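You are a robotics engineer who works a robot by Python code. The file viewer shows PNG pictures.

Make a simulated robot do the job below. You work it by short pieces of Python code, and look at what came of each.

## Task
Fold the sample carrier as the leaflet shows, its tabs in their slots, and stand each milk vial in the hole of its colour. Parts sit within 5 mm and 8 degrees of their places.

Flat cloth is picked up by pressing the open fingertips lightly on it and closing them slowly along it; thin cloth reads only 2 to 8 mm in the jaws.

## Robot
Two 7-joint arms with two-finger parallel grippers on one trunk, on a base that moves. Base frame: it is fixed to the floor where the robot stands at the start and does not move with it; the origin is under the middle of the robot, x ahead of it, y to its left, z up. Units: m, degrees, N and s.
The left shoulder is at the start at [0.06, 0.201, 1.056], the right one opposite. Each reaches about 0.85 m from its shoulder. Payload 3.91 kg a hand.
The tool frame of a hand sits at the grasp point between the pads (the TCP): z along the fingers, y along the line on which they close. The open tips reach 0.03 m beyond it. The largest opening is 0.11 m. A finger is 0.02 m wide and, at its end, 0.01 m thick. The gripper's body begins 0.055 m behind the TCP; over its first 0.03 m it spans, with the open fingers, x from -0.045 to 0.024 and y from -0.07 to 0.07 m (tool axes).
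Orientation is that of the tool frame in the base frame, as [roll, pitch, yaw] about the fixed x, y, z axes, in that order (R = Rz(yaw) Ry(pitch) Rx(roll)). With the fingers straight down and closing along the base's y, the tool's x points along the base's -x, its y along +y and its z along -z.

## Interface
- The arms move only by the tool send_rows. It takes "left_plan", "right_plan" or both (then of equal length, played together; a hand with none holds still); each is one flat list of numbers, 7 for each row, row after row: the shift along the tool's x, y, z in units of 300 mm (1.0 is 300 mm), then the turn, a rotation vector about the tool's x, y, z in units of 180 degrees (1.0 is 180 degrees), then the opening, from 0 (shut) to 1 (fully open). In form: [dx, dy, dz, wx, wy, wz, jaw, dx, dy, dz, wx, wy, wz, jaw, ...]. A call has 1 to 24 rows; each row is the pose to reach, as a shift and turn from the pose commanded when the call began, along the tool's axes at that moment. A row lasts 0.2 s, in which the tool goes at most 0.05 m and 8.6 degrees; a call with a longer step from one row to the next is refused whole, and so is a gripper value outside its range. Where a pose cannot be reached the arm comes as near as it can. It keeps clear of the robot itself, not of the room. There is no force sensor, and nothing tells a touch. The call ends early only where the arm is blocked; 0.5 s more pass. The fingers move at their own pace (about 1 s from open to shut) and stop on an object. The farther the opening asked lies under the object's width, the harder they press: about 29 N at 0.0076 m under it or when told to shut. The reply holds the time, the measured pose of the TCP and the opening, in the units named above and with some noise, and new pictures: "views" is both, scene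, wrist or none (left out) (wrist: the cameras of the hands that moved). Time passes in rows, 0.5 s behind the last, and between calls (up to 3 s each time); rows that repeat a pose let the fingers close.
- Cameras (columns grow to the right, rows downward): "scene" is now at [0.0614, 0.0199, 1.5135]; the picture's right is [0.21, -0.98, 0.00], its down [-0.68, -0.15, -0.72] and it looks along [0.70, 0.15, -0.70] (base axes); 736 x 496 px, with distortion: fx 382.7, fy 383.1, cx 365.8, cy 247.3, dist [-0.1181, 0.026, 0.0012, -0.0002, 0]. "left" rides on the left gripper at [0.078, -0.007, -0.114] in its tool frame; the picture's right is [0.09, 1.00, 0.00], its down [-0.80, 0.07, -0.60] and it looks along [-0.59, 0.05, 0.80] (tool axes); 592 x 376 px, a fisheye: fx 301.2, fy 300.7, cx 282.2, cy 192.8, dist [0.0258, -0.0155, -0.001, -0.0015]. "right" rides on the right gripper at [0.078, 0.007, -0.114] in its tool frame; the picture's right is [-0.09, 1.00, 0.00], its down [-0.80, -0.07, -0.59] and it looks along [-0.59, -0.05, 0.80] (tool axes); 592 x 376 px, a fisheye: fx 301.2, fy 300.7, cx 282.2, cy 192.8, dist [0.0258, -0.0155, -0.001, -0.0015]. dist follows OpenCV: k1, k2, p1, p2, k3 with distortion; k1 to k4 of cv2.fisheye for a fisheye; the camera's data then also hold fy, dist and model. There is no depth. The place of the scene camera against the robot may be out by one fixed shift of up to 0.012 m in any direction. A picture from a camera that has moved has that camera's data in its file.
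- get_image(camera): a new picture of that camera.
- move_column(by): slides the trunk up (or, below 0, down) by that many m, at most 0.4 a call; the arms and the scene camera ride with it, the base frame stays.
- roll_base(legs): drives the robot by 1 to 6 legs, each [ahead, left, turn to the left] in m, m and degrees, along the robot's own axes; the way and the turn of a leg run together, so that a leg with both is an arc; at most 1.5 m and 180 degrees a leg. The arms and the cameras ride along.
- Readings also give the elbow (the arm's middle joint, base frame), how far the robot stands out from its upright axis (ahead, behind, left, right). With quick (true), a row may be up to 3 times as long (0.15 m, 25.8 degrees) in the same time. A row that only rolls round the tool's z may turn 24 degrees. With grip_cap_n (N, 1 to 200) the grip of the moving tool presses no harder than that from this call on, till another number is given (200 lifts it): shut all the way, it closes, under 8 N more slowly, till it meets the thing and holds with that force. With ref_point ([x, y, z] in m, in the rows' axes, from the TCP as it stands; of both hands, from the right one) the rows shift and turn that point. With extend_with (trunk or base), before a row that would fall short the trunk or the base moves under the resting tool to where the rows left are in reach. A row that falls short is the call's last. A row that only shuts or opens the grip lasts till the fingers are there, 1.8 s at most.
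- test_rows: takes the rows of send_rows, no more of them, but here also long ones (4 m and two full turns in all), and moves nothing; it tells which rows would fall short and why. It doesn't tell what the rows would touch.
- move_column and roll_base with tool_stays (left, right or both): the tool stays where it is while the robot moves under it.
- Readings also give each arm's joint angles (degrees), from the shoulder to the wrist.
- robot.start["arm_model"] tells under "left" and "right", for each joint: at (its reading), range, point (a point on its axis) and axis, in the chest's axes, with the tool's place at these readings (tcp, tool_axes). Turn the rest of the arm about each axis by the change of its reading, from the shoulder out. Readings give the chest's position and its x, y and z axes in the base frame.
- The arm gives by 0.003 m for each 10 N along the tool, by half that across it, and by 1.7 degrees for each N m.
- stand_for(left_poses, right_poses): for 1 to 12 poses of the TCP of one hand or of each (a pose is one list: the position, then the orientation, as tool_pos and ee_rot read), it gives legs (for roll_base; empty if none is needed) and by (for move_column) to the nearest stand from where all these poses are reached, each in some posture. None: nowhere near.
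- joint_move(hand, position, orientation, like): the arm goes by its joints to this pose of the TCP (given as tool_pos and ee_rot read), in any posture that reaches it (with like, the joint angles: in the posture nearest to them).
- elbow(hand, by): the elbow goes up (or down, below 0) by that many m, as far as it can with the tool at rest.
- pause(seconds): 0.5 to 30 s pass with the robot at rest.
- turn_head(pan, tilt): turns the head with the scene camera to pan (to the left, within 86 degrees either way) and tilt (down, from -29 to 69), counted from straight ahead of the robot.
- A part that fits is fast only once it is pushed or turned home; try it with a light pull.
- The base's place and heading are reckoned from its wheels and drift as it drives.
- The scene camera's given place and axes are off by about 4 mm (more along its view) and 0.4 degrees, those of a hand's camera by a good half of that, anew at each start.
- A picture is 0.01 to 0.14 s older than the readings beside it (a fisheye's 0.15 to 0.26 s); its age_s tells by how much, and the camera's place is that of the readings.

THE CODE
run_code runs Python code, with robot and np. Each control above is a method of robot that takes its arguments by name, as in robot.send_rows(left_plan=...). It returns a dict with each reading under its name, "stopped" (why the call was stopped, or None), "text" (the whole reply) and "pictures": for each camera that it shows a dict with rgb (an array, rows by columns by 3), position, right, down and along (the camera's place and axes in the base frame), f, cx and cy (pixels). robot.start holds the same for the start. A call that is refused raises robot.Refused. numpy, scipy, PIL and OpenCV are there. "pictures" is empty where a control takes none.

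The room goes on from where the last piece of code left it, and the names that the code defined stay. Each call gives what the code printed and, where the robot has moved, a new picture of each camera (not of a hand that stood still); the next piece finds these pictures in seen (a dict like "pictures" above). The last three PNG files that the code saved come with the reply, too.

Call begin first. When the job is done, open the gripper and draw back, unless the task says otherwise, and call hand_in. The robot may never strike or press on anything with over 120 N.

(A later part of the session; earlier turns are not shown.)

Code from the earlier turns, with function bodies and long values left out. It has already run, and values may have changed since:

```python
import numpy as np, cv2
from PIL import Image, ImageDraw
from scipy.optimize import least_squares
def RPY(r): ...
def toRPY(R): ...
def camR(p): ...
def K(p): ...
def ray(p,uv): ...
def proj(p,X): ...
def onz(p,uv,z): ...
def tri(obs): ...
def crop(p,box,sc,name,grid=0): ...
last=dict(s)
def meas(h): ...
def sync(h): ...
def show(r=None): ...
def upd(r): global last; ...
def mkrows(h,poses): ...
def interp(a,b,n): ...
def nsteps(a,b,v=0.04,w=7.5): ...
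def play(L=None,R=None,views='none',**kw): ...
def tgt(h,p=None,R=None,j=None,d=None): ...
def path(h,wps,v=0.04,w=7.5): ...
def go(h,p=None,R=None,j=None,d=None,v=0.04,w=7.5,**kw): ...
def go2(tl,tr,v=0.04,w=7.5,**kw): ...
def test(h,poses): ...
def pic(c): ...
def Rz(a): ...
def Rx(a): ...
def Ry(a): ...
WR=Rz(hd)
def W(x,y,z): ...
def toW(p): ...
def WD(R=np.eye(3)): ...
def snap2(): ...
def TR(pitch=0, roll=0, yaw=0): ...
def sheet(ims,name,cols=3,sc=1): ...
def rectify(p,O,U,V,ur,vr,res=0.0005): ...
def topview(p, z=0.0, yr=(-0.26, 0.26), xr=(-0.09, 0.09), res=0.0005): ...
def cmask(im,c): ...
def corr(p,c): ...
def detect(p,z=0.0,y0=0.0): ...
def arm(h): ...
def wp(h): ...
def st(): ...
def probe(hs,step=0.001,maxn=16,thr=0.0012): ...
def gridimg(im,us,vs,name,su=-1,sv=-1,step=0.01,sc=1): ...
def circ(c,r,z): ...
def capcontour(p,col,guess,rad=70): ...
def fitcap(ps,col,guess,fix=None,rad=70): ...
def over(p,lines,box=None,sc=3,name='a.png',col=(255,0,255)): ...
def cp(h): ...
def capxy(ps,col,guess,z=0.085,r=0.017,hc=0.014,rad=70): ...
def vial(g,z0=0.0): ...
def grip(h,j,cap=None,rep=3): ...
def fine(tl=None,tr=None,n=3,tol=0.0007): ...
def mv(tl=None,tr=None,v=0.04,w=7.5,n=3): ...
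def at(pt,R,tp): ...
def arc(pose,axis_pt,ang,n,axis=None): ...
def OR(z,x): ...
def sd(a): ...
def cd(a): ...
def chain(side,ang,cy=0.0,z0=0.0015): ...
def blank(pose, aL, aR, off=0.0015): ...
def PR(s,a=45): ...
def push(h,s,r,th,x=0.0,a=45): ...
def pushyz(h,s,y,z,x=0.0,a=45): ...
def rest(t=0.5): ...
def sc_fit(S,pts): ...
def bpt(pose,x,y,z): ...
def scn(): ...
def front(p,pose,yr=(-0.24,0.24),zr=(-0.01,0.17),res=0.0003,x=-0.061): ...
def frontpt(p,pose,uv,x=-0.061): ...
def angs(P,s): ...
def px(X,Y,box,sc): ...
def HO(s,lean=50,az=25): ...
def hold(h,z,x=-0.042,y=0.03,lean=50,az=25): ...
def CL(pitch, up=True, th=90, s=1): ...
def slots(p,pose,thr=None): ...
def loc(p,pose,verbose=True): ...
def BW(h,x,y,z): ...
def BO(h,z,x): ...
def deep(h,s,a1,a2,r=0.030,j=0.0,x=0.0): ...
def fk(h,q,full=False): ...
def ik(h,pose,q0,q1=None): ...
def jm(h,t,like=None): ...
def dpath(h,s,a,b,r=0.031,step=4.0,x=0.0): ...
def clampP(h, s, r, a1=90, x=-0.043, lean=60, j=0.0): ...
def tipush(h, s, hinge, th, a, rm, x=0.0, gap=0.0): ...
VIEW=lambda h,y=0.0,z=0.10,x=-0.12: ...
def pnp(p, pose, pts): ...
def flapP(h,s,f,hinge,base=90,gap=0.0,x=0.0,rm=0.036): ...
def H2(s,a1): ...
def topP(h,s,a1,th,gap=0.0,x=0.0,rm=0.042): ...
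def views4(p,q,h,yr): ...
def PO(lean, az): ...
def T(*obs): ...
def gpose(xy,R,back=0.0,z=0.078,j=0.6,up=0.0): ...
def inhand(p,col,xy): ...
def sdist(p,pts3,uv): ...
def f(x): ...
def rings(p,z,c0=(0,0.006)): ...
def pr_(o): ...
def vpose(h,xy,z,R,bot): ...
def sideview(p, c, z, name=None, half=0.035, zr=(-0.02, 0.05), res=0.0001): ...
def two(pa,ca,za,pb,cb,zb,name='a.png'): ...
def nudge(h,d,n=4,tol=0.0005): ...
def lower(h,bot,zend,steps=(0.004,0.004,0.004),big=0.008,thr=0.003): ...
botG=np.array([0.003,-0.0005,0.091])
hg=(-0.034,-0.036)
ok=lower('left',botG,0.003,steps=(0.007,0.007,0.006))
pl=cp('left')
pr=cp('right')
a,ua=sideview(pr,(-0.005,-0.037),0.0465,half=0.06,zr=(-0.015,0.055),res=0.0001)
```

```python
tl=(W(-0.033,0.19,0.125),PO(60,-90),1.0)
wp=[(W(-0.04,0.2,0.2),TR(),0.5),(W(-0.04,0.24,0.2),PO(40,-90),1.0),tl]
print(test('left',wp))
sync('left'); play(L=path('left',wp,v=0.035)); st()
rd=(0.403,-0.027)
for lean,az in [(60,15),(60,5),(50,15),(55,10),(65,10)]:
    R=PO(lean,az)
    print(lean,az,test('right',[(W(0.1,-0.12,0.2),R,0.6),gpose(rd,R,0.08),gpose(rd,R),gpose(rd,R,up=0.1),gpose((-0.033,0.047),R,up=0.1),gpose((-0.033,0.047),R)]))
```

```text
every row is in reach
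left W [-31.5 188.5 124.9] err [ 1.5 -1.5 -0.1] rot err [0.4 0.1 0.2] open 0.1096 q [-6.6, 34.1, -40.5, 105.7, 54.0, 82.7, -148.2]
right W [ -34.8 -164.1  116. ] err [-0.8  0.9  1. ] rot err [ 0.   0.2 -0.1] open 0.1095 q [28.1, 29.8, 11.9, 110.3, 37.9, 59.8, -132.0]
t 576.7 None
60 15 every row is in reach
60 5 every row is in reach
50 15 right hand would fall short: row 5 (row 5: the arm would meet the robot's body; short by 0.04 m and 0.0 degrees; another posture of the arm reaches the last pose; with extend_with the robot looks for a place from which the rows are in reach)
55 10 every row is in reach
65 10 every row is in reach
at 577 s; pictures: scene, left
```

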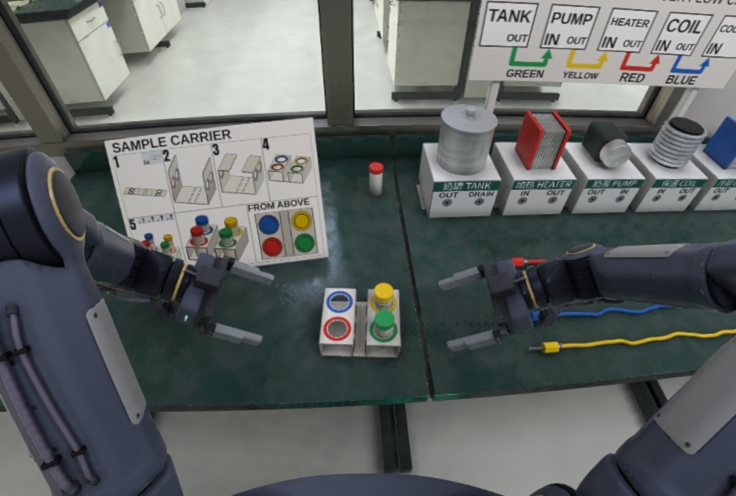

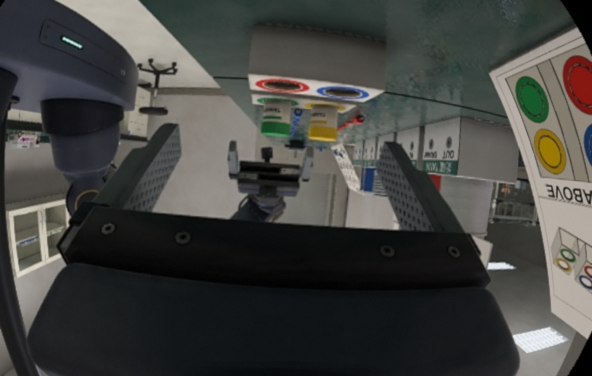

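```python
Rr=PO(60,10)
wp=[(W(-0.034,-0.175,0.2),PO(60,90),1.0),(W(0.1,-0.12,0.22),Rr,0.6),gpose(rd,Rr,0.12,up=0.04)]
print(test('right',wp), [np.round(toW(w[0]),3) for w in wp])
sync('right'); play(R=path('right',wp,v=0.035)); st()
print([np.round(toW(x),3) for x in fk('right',last['right_joints'] if 'right_joints' in last else [v for k,v in last.items() if 'right' in k and 'joint' in k][0],True)[2]])
print(last.keys())
pr=cp('right'); ps=scn()
r1,e=capxy([pr],'red',rd); r2,e2=capxy([ps],'red',rd,rad=20); print(r1,e,r2,e2)
over(pr,vial(r1),None,2,'a.png')
```

```text
every row is in reach [array([-0.034, -0.175,  0.2  ]), array([ 0.1 , -0.12,  0.22]), array([ 0.288, -0.047,  0.186])]
left W [-32.1 188.1 124.7] err [ 0.9 -1.9 -0.3] rot err [0.4 0.1 0.2] open 0.1096 q [-6.7, 34.0, -40.6, 105.8, 54.0, 82.6, -148.3]
right W [292.4 -44.1 183.8] err [ 4.6  3.2 -1.7] rot err [-0.1 -0.   0. ] open 0.0655 q [-34.0, 55.7, -30.3, 72.6, 136.7, -1.7, -130.1]
t 581.7 None
[array([-0.383, -0.156,  0.054]), array([-0.383, -0.212,  0.206]), array([-0.314, -0.187,  0.275]), array([-0.152, -0.13 ,  0.438]), array([-0.066, -0.112,  0.39 ]), array([ 0.116, -0.075,  0.287]), array([ 0.176, -0.064,  0.252])]
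dict_keys(['stopped', 'text', 'clock', 'left_tool_pos', 'left_ee_rot', 'left_opening', 'left_joint angles', 'left_elbow', 'right_tool_pos', 'right_ee_rot', 'right_opening', 'right_joint angles', 'right_elbow', 'trunk travel left (down, up)', 'robot x, y, heading', 'stands out', 'chest position', 'chest axes', 'head pan, tilt', 'pictures', 'arm_model', "left joints allow a turn about the tool's z of", "right joints allow a turn about the tool's z of", 'taken'])
[ 0.4002 -0.0275] 0.7289971010489443 None None
at 582 s; pictures: scene, right, a.png
```

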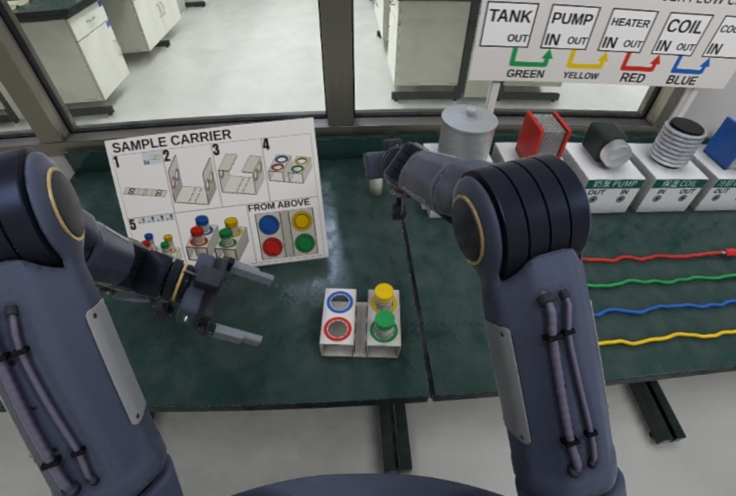

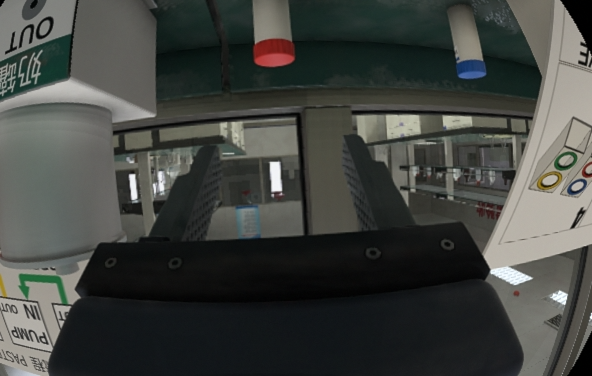

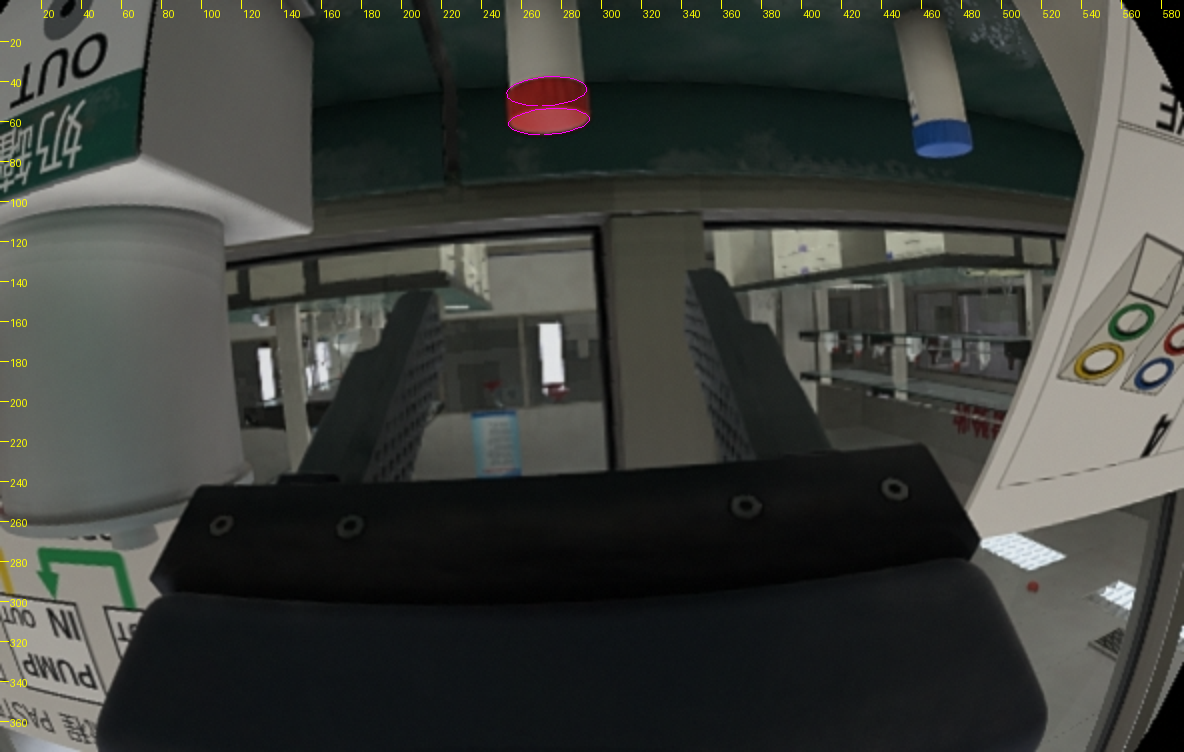

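```python
b1,e=capxy([pr],'blue',(0.41,0.195),rad=40); print(b1,e); prA=pr
rd=r1
print(test('right',[gpose(rd,Rr,0.055),gpose(rd,Rr)]))
mv(None,gpose(rd,Rr,0.055),v=0.02); st()
pr=cp('right'); prB=pr
r2,e=capxy([pr],'red',rd); r3,e3=capxy([prA,prB],'red',rd); print(r2,e,r3,e3)
b2,e=capxy([pr],'blue',b1,rad=40); print(b2,e,capxy([prA,prB],'blue',b1,rad=40))
over(pr,vial(r2,-0.0015)+vial(b2,-0.0015),None,2,'a.png')
```

```text
[0.4101 0.1965] 0.45443550388395193
every row is in reach
left W [-32.1 188.2 124.6] err [ 0.9 -1.8 -0.4] rot err [0.4 0.1 0.2] open 0.1096 q [-6.7, 34.0, -40.6, 105.8, 54.0, 82.7, -148.3]
right W [340.2 -38.4 113.3] err [0. 0. 0.] rot err [ 0.  0. -0.] open 0.0655 q [-26.6, 68.5, -27.7, 59.0, 134.3, -0.5, -126.5]
t 584.0 None
[ 0.395  -0.0284] 1.1656130531574365 [ 0.3986 -0.0278] 1.1929919167628005
[0.404 0.191] 1.1133779657240734 (array([0.409, 0.196]), np.float64(1.0153176156140493))
at 584 s; pictures: scene, right, a.png
```

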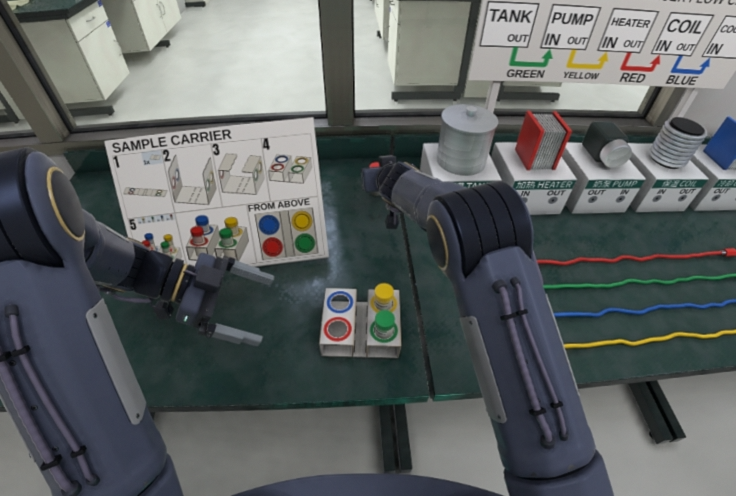

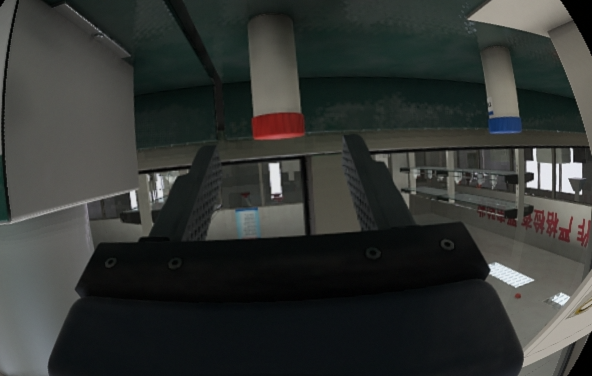

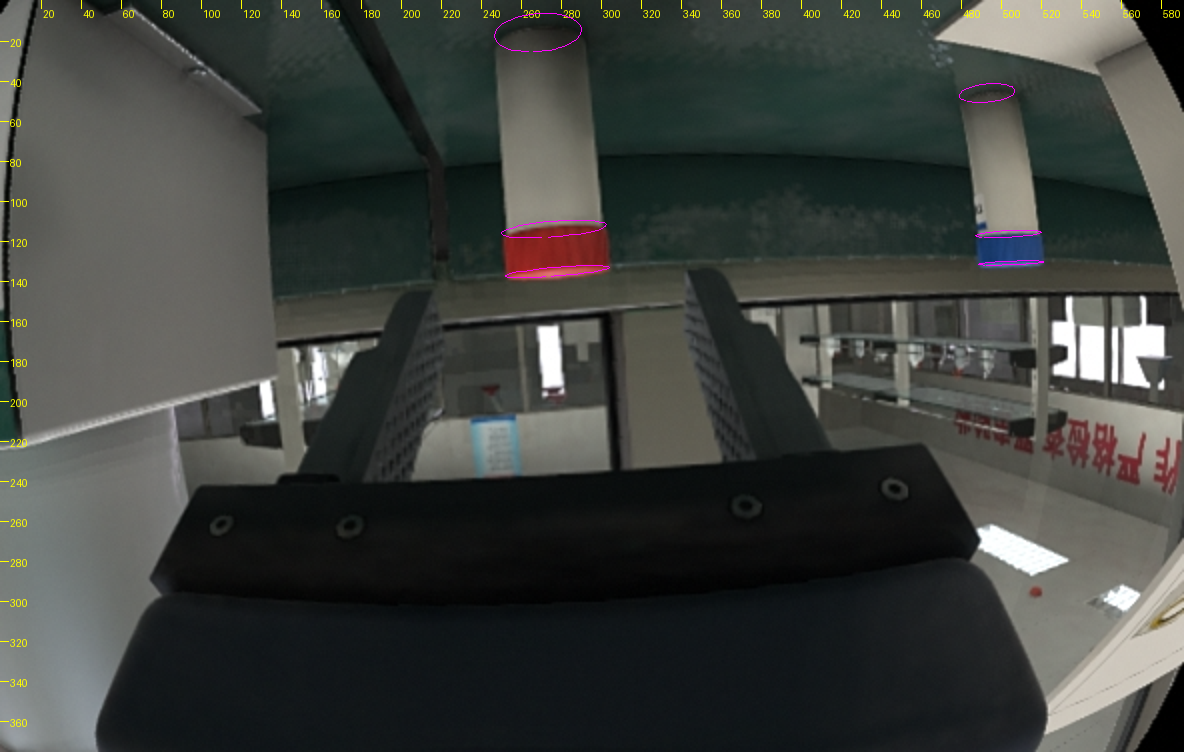

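```python
def capxyz(ps,col,guess,rad=70):
    from scipy.spatial import ConvexHull
    obs=[(p,capcontour(p,col,(guess[0],guess[1],0.085),rad)) for p in ps]
    def f(x):
        rr=[]
        for p,c in obs:
            e=ConvexHull(proj(p,np.r_[circ(x,0.017,x[2]),circ(x,0.017,x[2]-0.0145)])).equations
            rr+=list((c@e[:,:2].T+e[:,2]).max(1)+0.5)
        return np.array(rr)
    so=least_squares(f,np.r_[guess[:2],0.085],loss='soft_l1',x_scale=0.001); return so.x,np.sqrt(np.mean(so.fun**2))
print(capxyz([prA,prB],'red',rd),capxyz([prA,prB],'blue',b1,40))
rd=np.array([0.401,-0.0273])
mv(None,gpose(rd,Rr,0.0,z=0.076),v=0.012); st()
pr=cp('right'); prC=pr
print(capxyz([prC],'red',rd),capxyz([prA,prB,prC],'red',rd))
over(pr,vial(rd,-0.0015),(160,0,400,220),4,'a.png')
```

```text
(array([ 0.4036, -0.0271,  0.0839]), np.float64(0.9884163497628984)) (array([0.4127, 0.2002, 0.0841]), np.float64(0.9786675764185712))
left W [-32.1 188.3 124.6] err [ 0.9 -1.7 -0.4] rot err [0.4 0.1 0.2] open 0.1096 q [-6.8, 33.8, -40.6, 105.8, 53.9, 82.8, -148.0]
right W [388.7 -28.3  82.1] err [ 0.5  1.2 -1.4] rot err [-0.1 -0.   0. ] open 0.0655 q [-16.7, 78.5, -12.4, 38.1, 137.4, -10.5, -142.3]
t 587.3 None
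(array([ 0.4064, -0.0261,  0.0822]), np.float64(1.017836677716024)) (array([ 0.4082, -0.0261,  0.0825]), np.float64(1.2464771517130095))
at 587 s; pictures: scene, right, a.png
```

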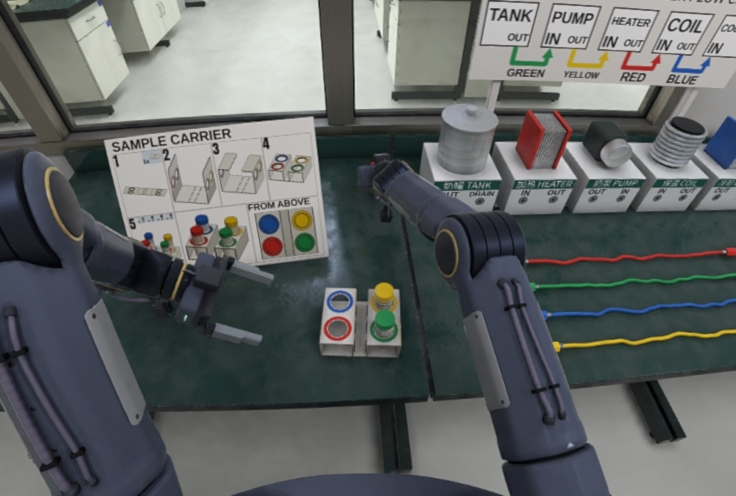

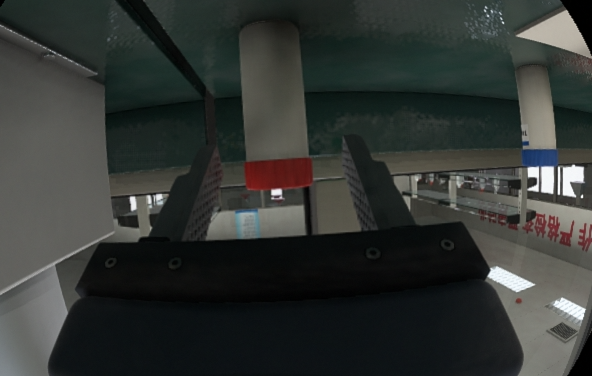

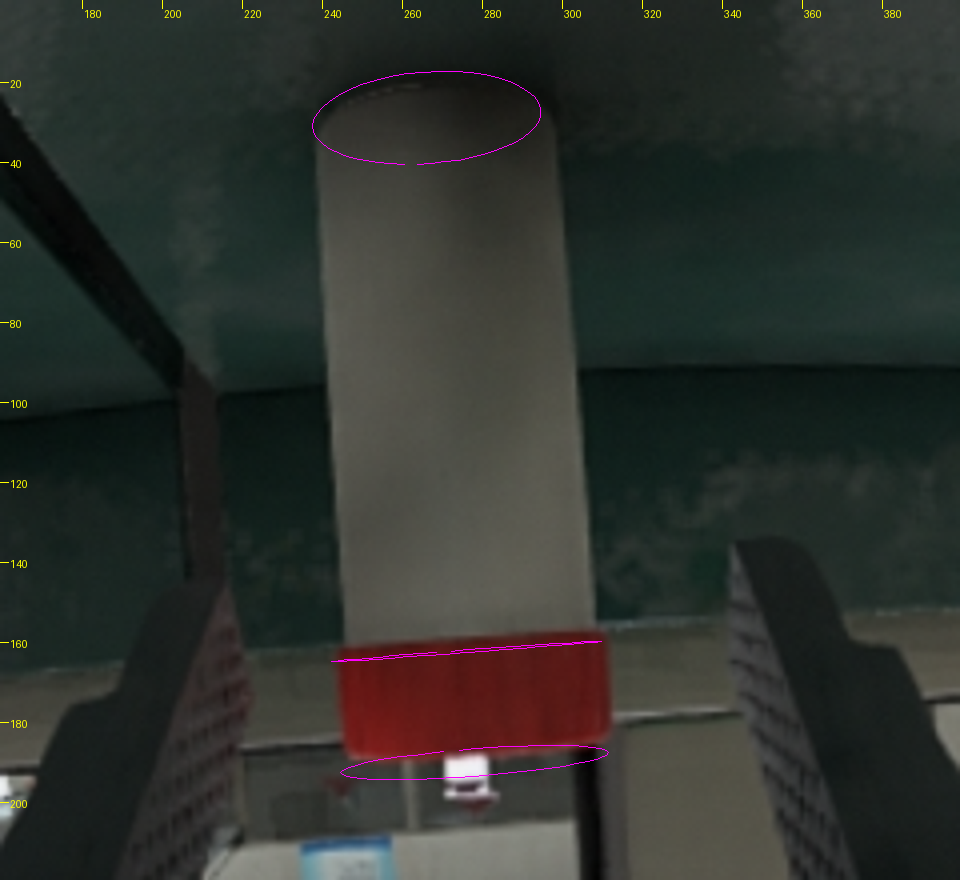

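```python
rd=np.array([0.405,-0.0262])
mv(None,gpose(rd,Rr,0.0,z=0.0755),v=0.005); st()
grip('right',0.38,rep=3)
grip('right',0,cap=15,rep=6); st()
pr=cp('right'); P,R=pr['tool']; x,e=capxyz([pr],'red',rd); print(x,e)
botR=R.T@(W(rd[0],rd[1],-0.0028)-P); print(botR)
go('right',d=WR@np.array([-0.005,0,0.03]),v=0.01)
pr=cp('right'); P,R=pr['tool']; b=toW(P+R@botR)
over(pr,vial(b[:2],b[2]),(160,0,400,220),4,'a.png'); st()
```

```text
left W [-32.1 188.2 124.6] err [ 0.9 -1.8 -0.4] rot err [0.4 0.1 0.2] open 0.1096 q [-6.8, 33.8, -40.6, 105.8, 53.9, 82.8, -148.0]
right W [392.3 -28.3  82.4] err [0. 0. 0.] rot err [-0. -0.  0.] open 0.0655 q [-15.8, 79.8, -10.3, 35.2, 137.2, -12.2, -143.5]
t 589.8 None
left W [-32.1 188.2 124.6] err [ 0.9 -1.8 -0.4] rot err [0.4 0.1 0.2] open 0.1096 q [-6.8, 33.8, -40.6, 105.8, 53.9, 82.8, -148.0]
right W [392.7 -28.5  82.4] err [ 0.4 -0.2  0. ] rot err [-0.4  0.3 -0. ] open 0.0329 q [-15.6, 79.9, -9.5, 34.7, 136.9, -13.0, -144.2]
t 593.5 None
[ 0.4177 -0.0253  0.0845] 2.7932470517945593
[0.0672 0.0001 0.0538]
left W [-32.  188.1 124.6] err [ 1.  -1.9 -0.4] rot err [0.4 0.1 0.2] open 0.1096 q [-6.8, 33.8, -40.6, 105.8, 53.9, 82.8, -148.0]
right W [390.3 -28.3 113. ] err [ 3.  -0.   0.6] rot err [-0.4  0.4  0.1] open 0.0329 q [-16.3, 76.0, -7.7, 37.2, 135.8, -14.8, -144.6]
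t 594.8 None
at 595 s; pictures: scene, right, a.png
```

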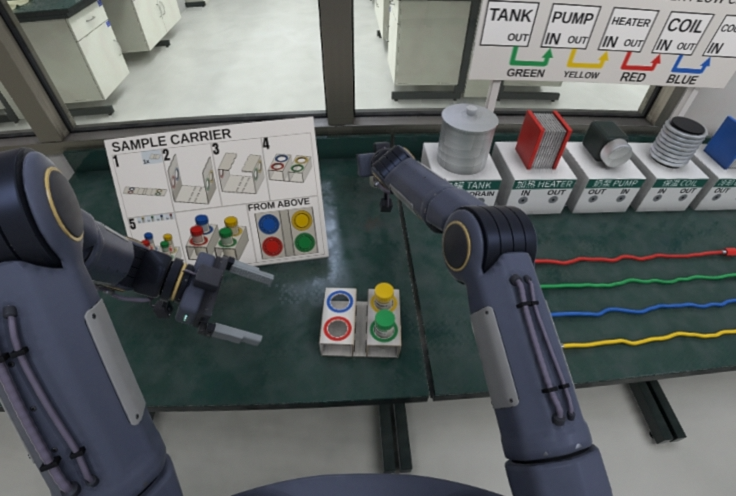

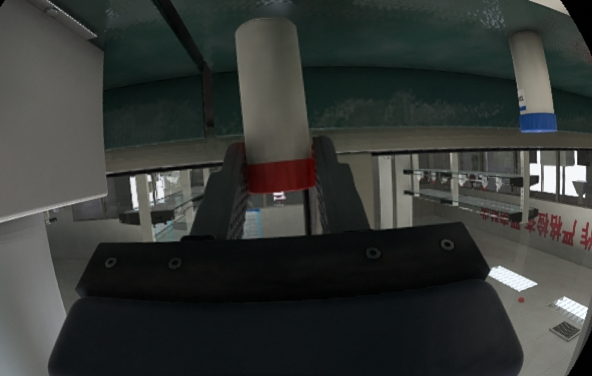

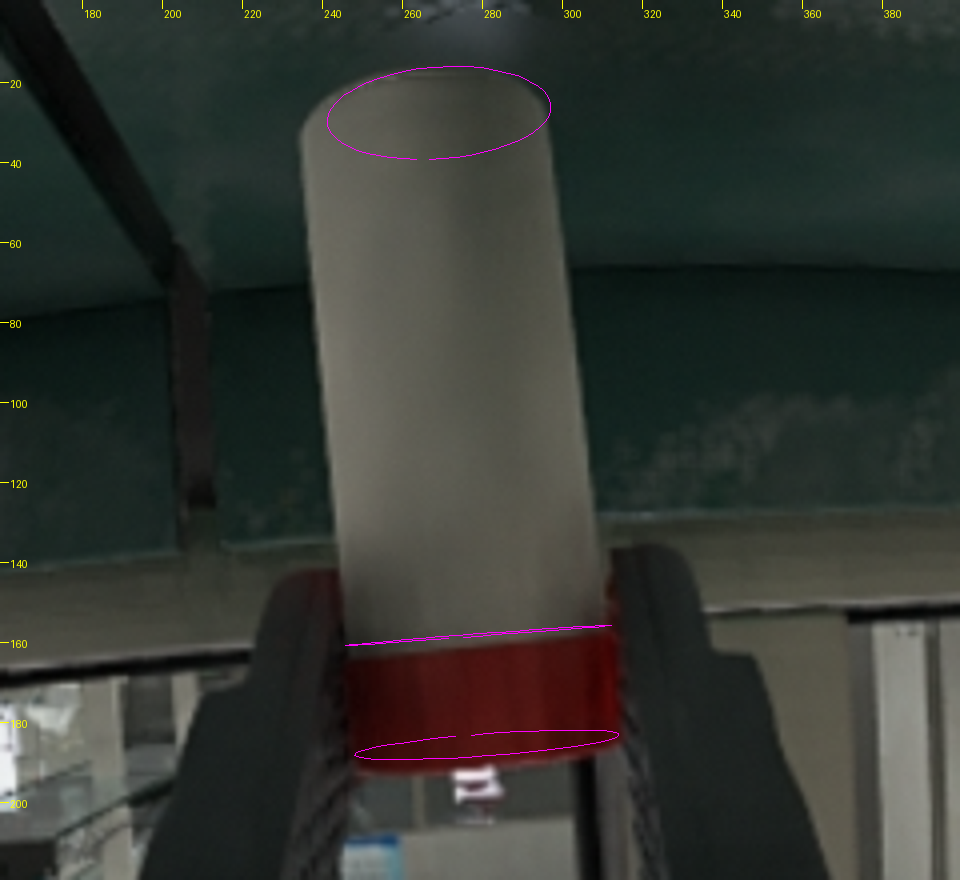

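```python
botR=botR+np.array([0.0005,-0.0015,-0.001])
hr=(-0.0325,0.047)
wp=[vpose('right',(0.34,-0.035),0.10,Rr,botR),vpose('right',(0.12,0.0),0.12,Rr,botR),vpose('right',hr,0.12,Rr,botR)]
print(test('right',wp+[vpose('right',hr,0.0,Rr,botR)]))
sync('right'); play(R=path('right',wp,v=0.025)); st()
mv(None,vpose('right',hr,0.068,Rr,botR),v=0.012); st()
pl=cp('left'); pr=cp('right')
two(pr,hr,0.0465,pl,hr,0.048)
```

```text
every row is in reach
left W [-32.1 188.2 124.6] err [ 0.9 -1.8 -0.4] rot err [0.4 0.1 0.2] open 0.1096 q [-6.6, 34.2, -40.5, 105.6, 54.1, 82.7, -148.2]
right W [-48.1  42.8 201.1] err [-3.6 -3.6 -4. ] rot err [ 0.5 -0.3  0.3] open 0.0329 q [-55.5, 28.2, 1.1, 126.9, 75.1, -49.2, -51.4]
t 599.8 None
left W [-32.2 188.3 124.6] err [ 0.8 -1.7 -0.4] rot err [0.4 0.1 0.2] open 0.1096 q [-6.6, 34.2, -40.5, 105.6, 54.1, 82.7, -148.2]
right W [-44.4  46.9 152.1] err [ 0.1  0.6 -1. ] rot err [-0.2 -0.3  0.2] open 0.0329 q [-54.2, 37.2, 0.5, 128.4, 65.4, -52.3, -39.1]
t 603.6 None
u [ 0.12 -0.99] [-1.   -0.03]
at 604 s; pictures: scene, right, a.png
```

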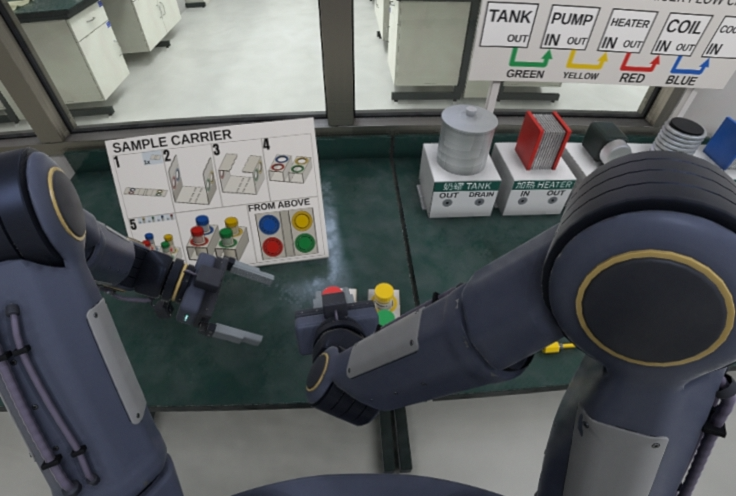

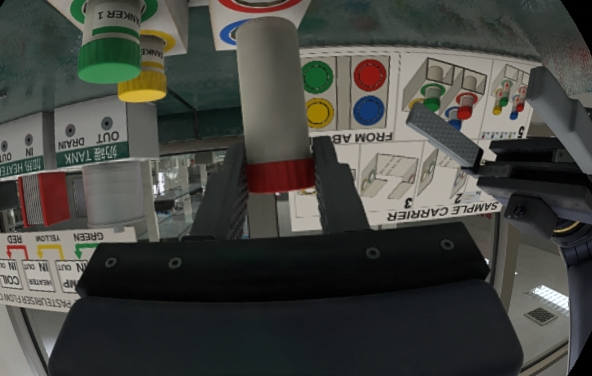

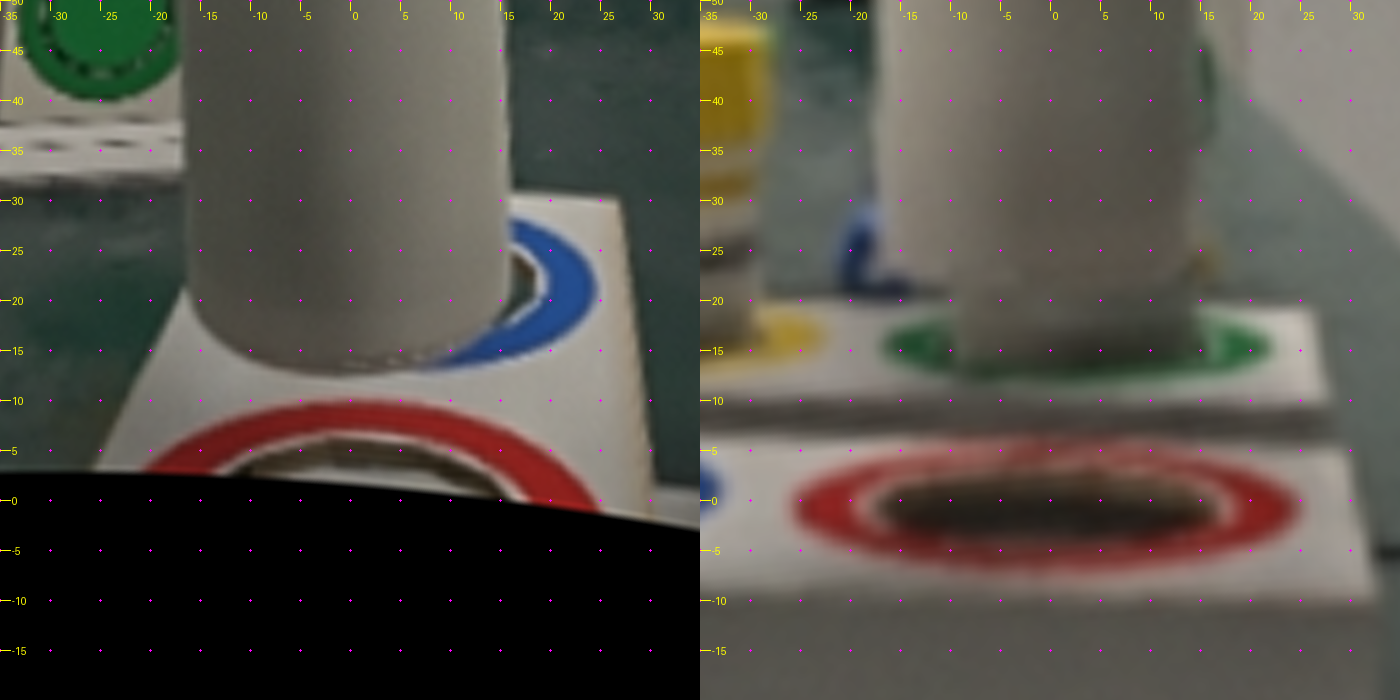

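```python
go('right',d=WR@np.array([-0.001,-0.0005,-0.016]),v=0.005); st()
pl=cp('left'); pr=cp('right')
two(pr,hr,0.0465,pl,hr,0.048)
```

```text
left W [-32.  188.4 124.5] err [ 1.  -1.6 -0.5] rot err [0.4 0.1 0.2] open 0.1096 q [-6.6, 34.2, -40.5, 105.6, 54.1, 82.7, -148.2]
right W [-44.3  47.4 135.8] err [ 1.1  1.6 -1.3] rot err [-0.2 -0.3  0.2] open 0.0329 q [-53.6, 40.2, 0.4, 128.9, 62.3, -53.6, -35.0]
t 604.7 None
u [ 0.11 -0.99] [-1.   -0.03]
at 605 s; pictures: scene, right, a.png
```

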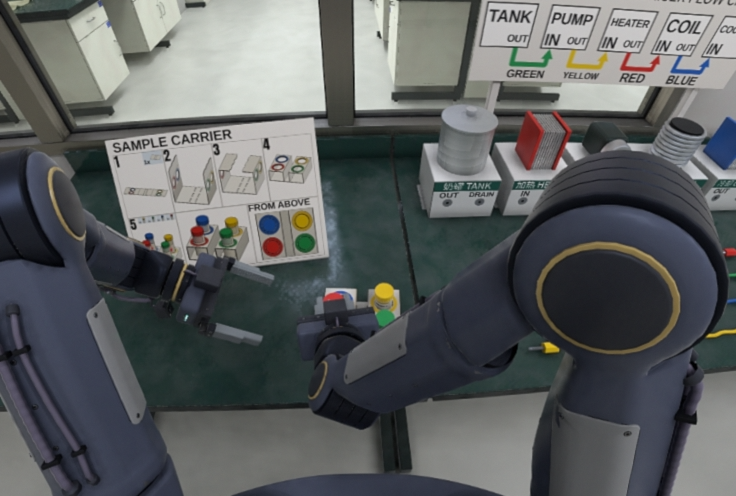

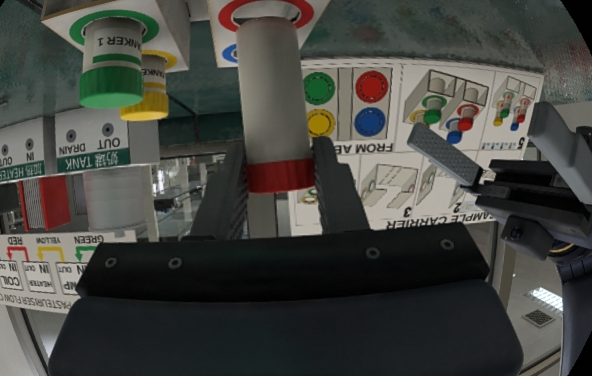

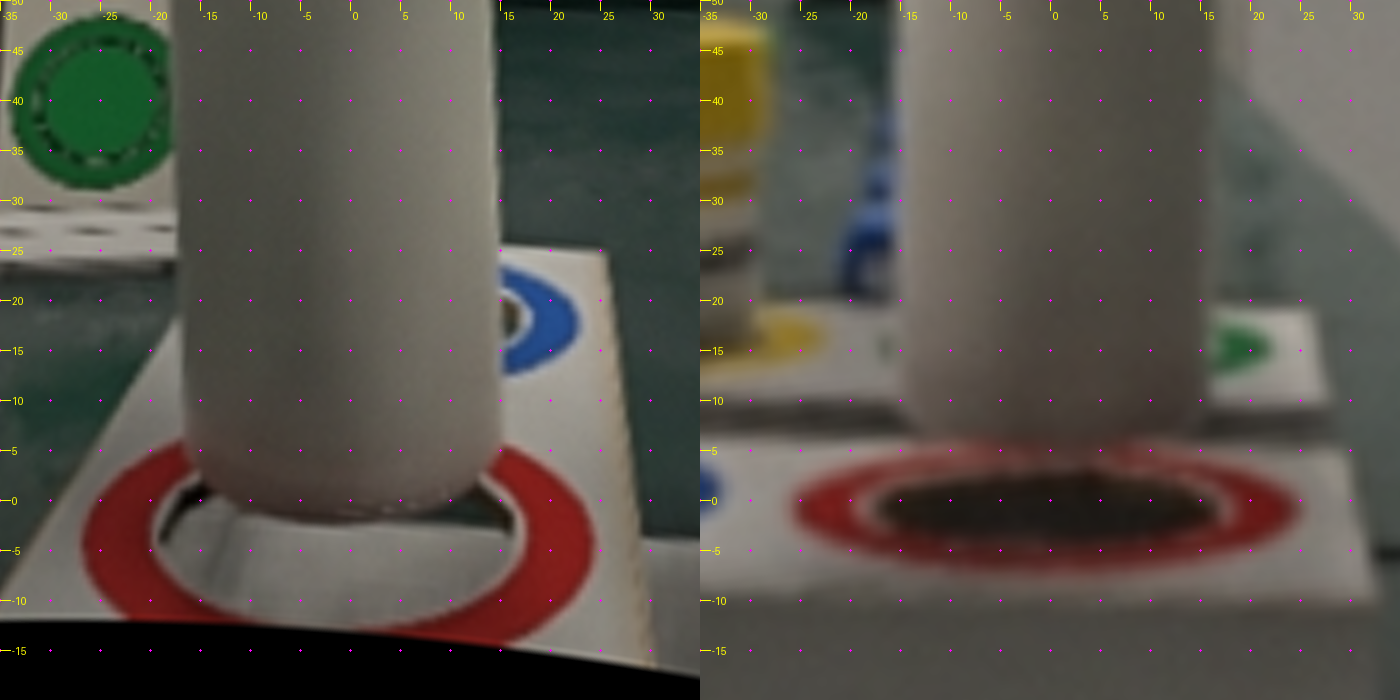

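```python
ok=lower('right',botR,0.03,steps=(0.004,0.004,0.004,0.004)); print(ok)
pl=cp('left'); pr=cp('right')
two(pr,hr,0.0465,pl,hr,0.048)
```

```text
bottom [-33.4  46.3  47.3] lag 0.5
bottom [-32.   44.6  42.6] lag -0.2
bottom [-34.   46.   39.4] lag 0.6
bottom [-34.2  46.4  34.6] lag -0.2
bottom [-33.6  45.1  32.9] lag 0.1
bottom [-33.9  45.4  31.9] lag 1.1
bottom [-34.1  45.8  32.5] lag 2.4
True
u [ 0.12 -0.99] [-1.   -0.03]
at 609 s; pictures: scene, right, a.png
```

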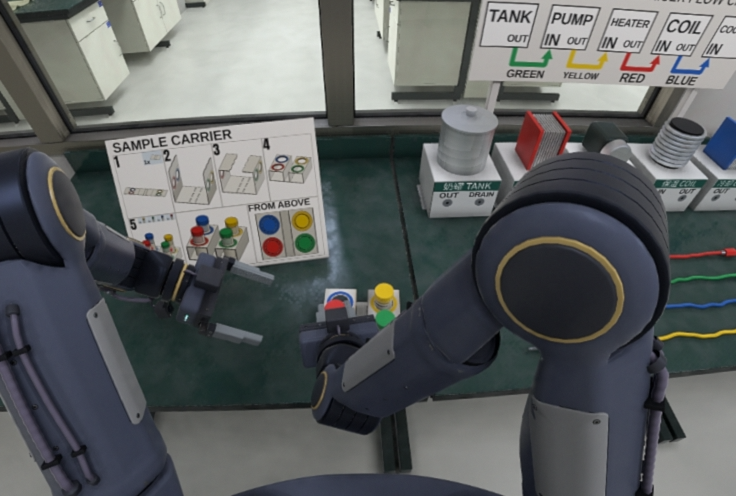

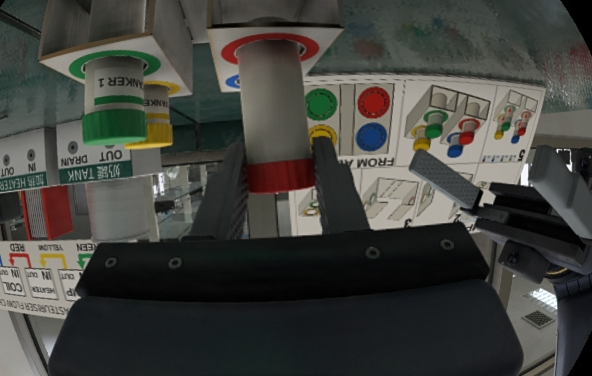

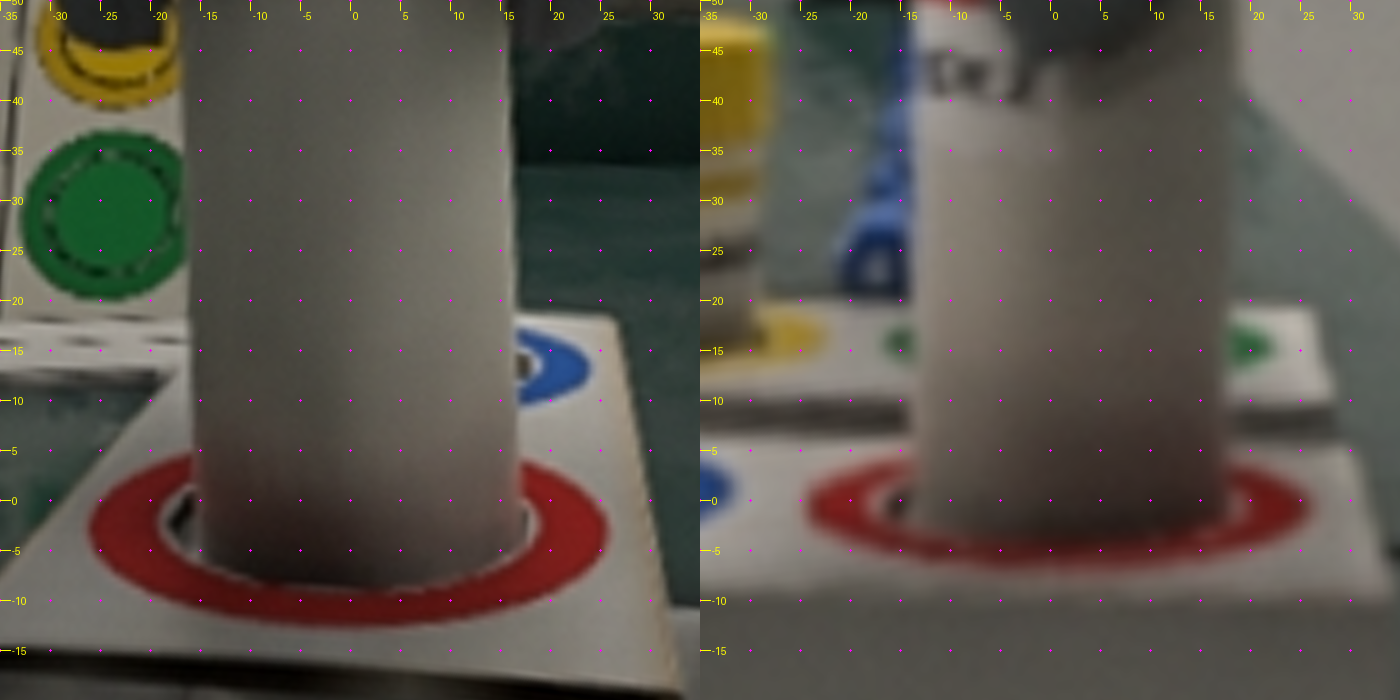

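```python
go('right',d=WR@np.array([0.0017,0.0008,-0.004]),v=0.002)
ok=lower('right',botR,0.006,steps=(0.007,0.007,0.006)); print(ok)
pl=cp('left'); pr=cp('right')
two(pr,hr,0.0465,pl,hr,0.048)
```

```text
bottom [-31.4  46.2  19.3] lag -0.2
bottom [-31.9  47.1  12.2] lag -0.3
bottom [-29.3  47.    6.7] lag 0.2
bottom [-31.5  48.3   5.3] lag -0.8
True
u [ 0.12 -0.99] [-1.   -0.03]
at 614 s; pictures: scene, right, a.png
```

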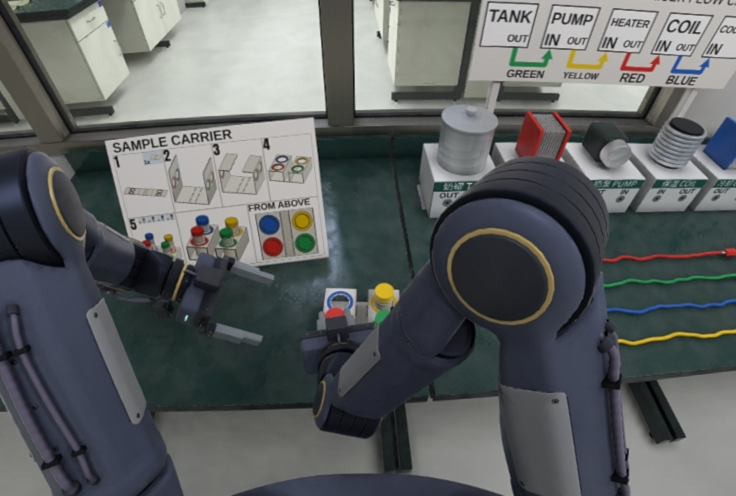

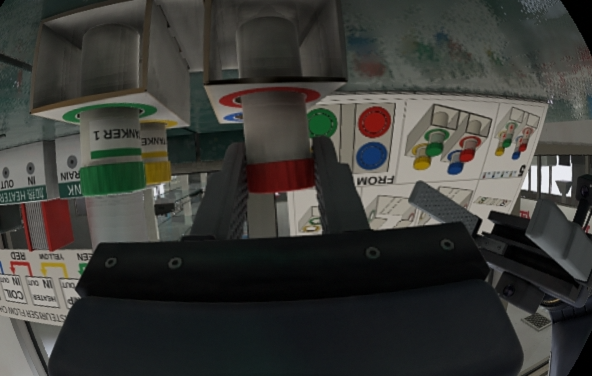

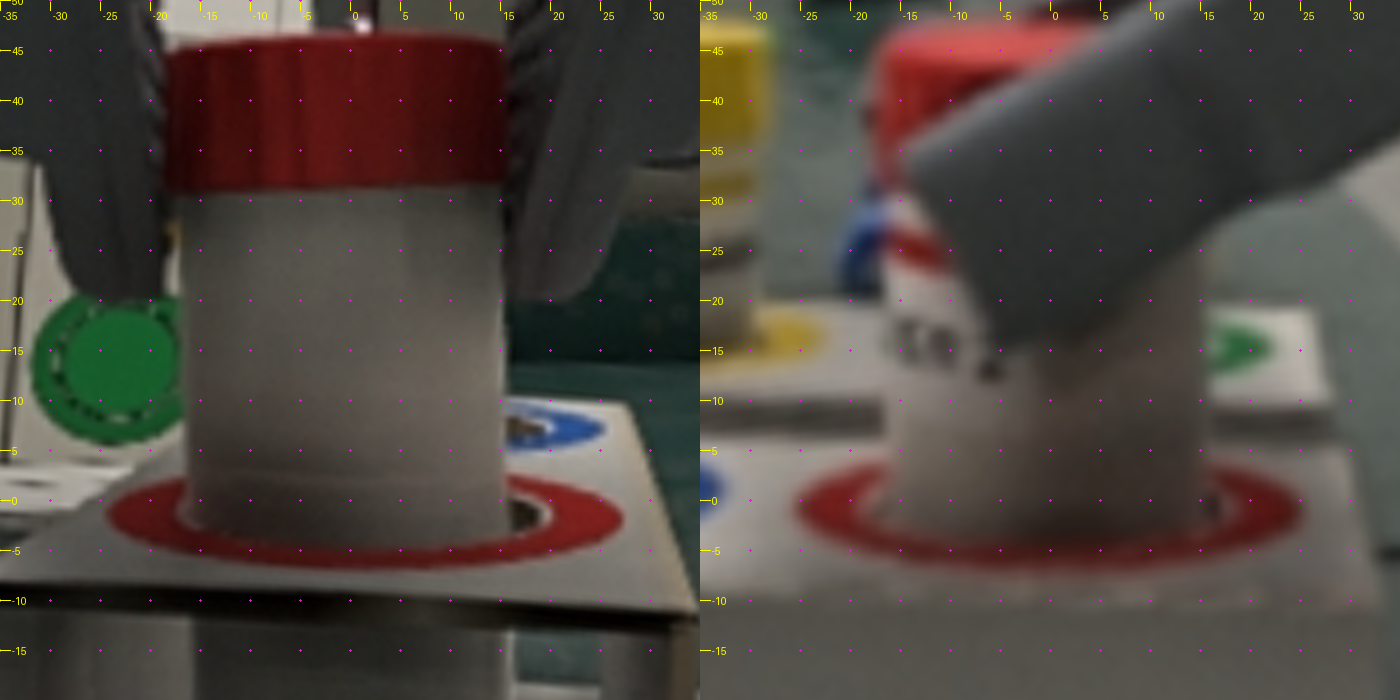

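```python
go('right',d=WR@np.array([-0.0003,-0.0013,-0.0055]),v=0.002); st()
pl=cp('left'); pr=cp('right')
two(pr,hr,0.0465,pl,hr,0.048)
```

```text
left W [-32.  188.4 124.6] err [ 1.  -1.6 -0.4] rot err [0.4 0.1 0.2] open 0.1096 q [-6.6, 34.2, -40.5, 105.7, 54.1, 82.7, -148.2]
right W [-44.3  44.9  85.6] err [-0.3 -0.4 -0.8] rot err [-0.3 -0.4 -0. ] open 0.0329 q [-50.6, 49.9, 1.2, 129.3, 54.1, -59.2, -25.0]
t 615.0 None
u [ 0.12 -0.99] [-1.   -0.03]
at 615 s; pictures: scene, right, a.png
```

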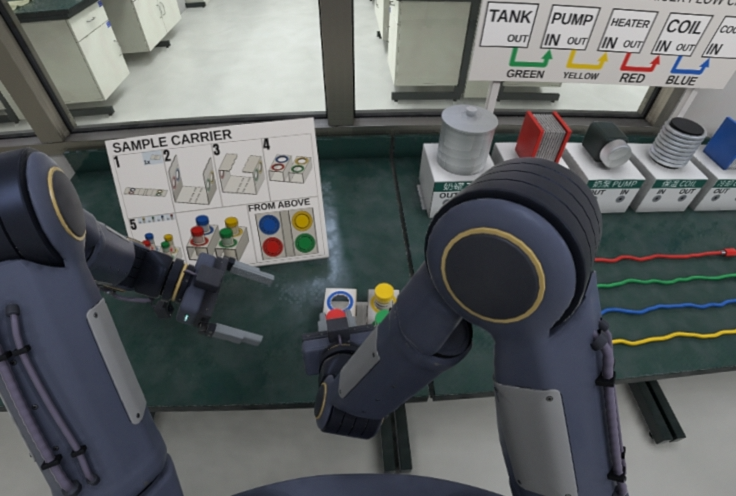

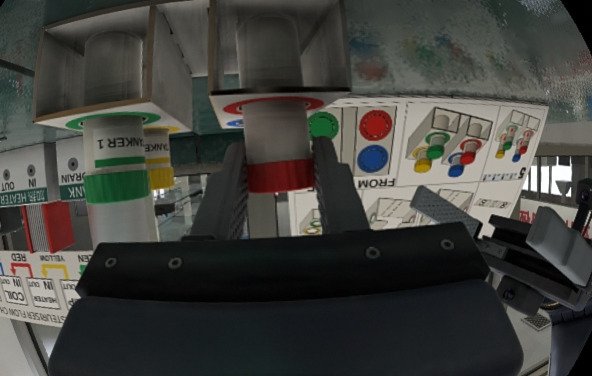

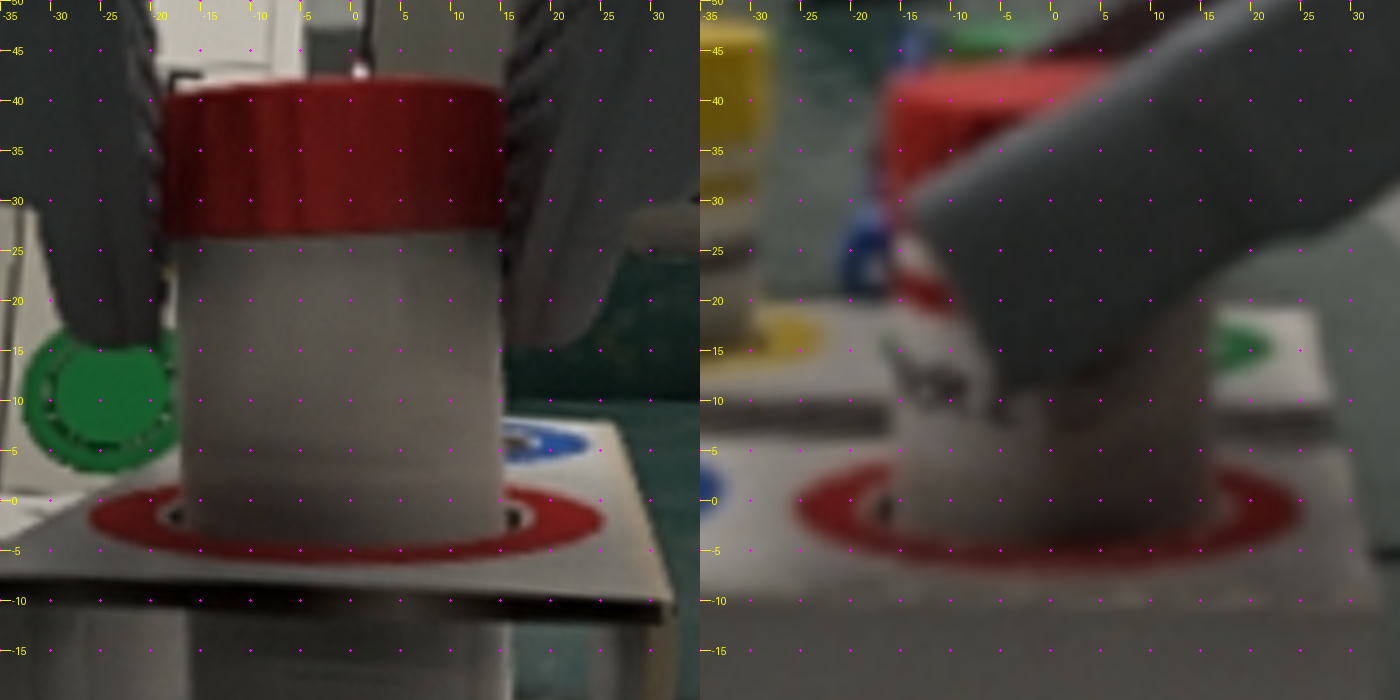

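```python
go('right',d=[0,0,-0.002],v=0.001); st()
grip('right',0.5,rep=4)
go('right',d=WR@np.array([-0.03,-0.005,0.05]),v=0.012)
pl=cp('left'); pr=cp('right')
two(pr,hr,0.0465,pl,hr,0.048)
go('right',d=WR@np.array([0.01,-0.02,0.07]),v=0.02); st()
print(last['stands out'],last['robot x, y, heading'],last['trunk travel left (down, up)'],last['chest position'])
```

```text
left W [-32.3 188.1 124.7] err [ 0.7 -1.9 -0.3] rot err [0.4 0.1 0.2] open 0.1096 q [-6.6, 34.2, -40.5, 105.6, 54.1, 82.7, -148.2]
right W [-43.3  45.1  84.1] err [ 0.8 -0.3 -0.3] rot err [-0.3 -0.5 -0. ] open 0.0329 q [-50.5, 50.3, 1.1, 129.1, 53.9, -59.5, -24.8]
t 615.6 None
u [ 0.13 -0.99] [-1.   -0.03]
left W [-31.9 187.9 124.5] err [ 1.1 -2.1 -0.5] rot err [0.4 0.1 0.2] open 0.1096 q [-6.6, 34.3, -40.5, 105.6, 54.1, 82.7, -148.2]
right W [-64.7  18.6 204.9] err [-0.7 -1.7  0.5] rot err [-0.3  0.1  0.1] open 0.0547 q [-54.6, 23.4, 2.8, 131.7, 76.4, -50.0, -52.8]
t 619.7 None
[0.484, 0.287, 0.434, 0.297] [0.1753, -0.1528, 13.8] [-0.501, 0.089] [0.1736, -0.1498, 1.0568]
at 620 s; pictures: scene, right, a.png
```

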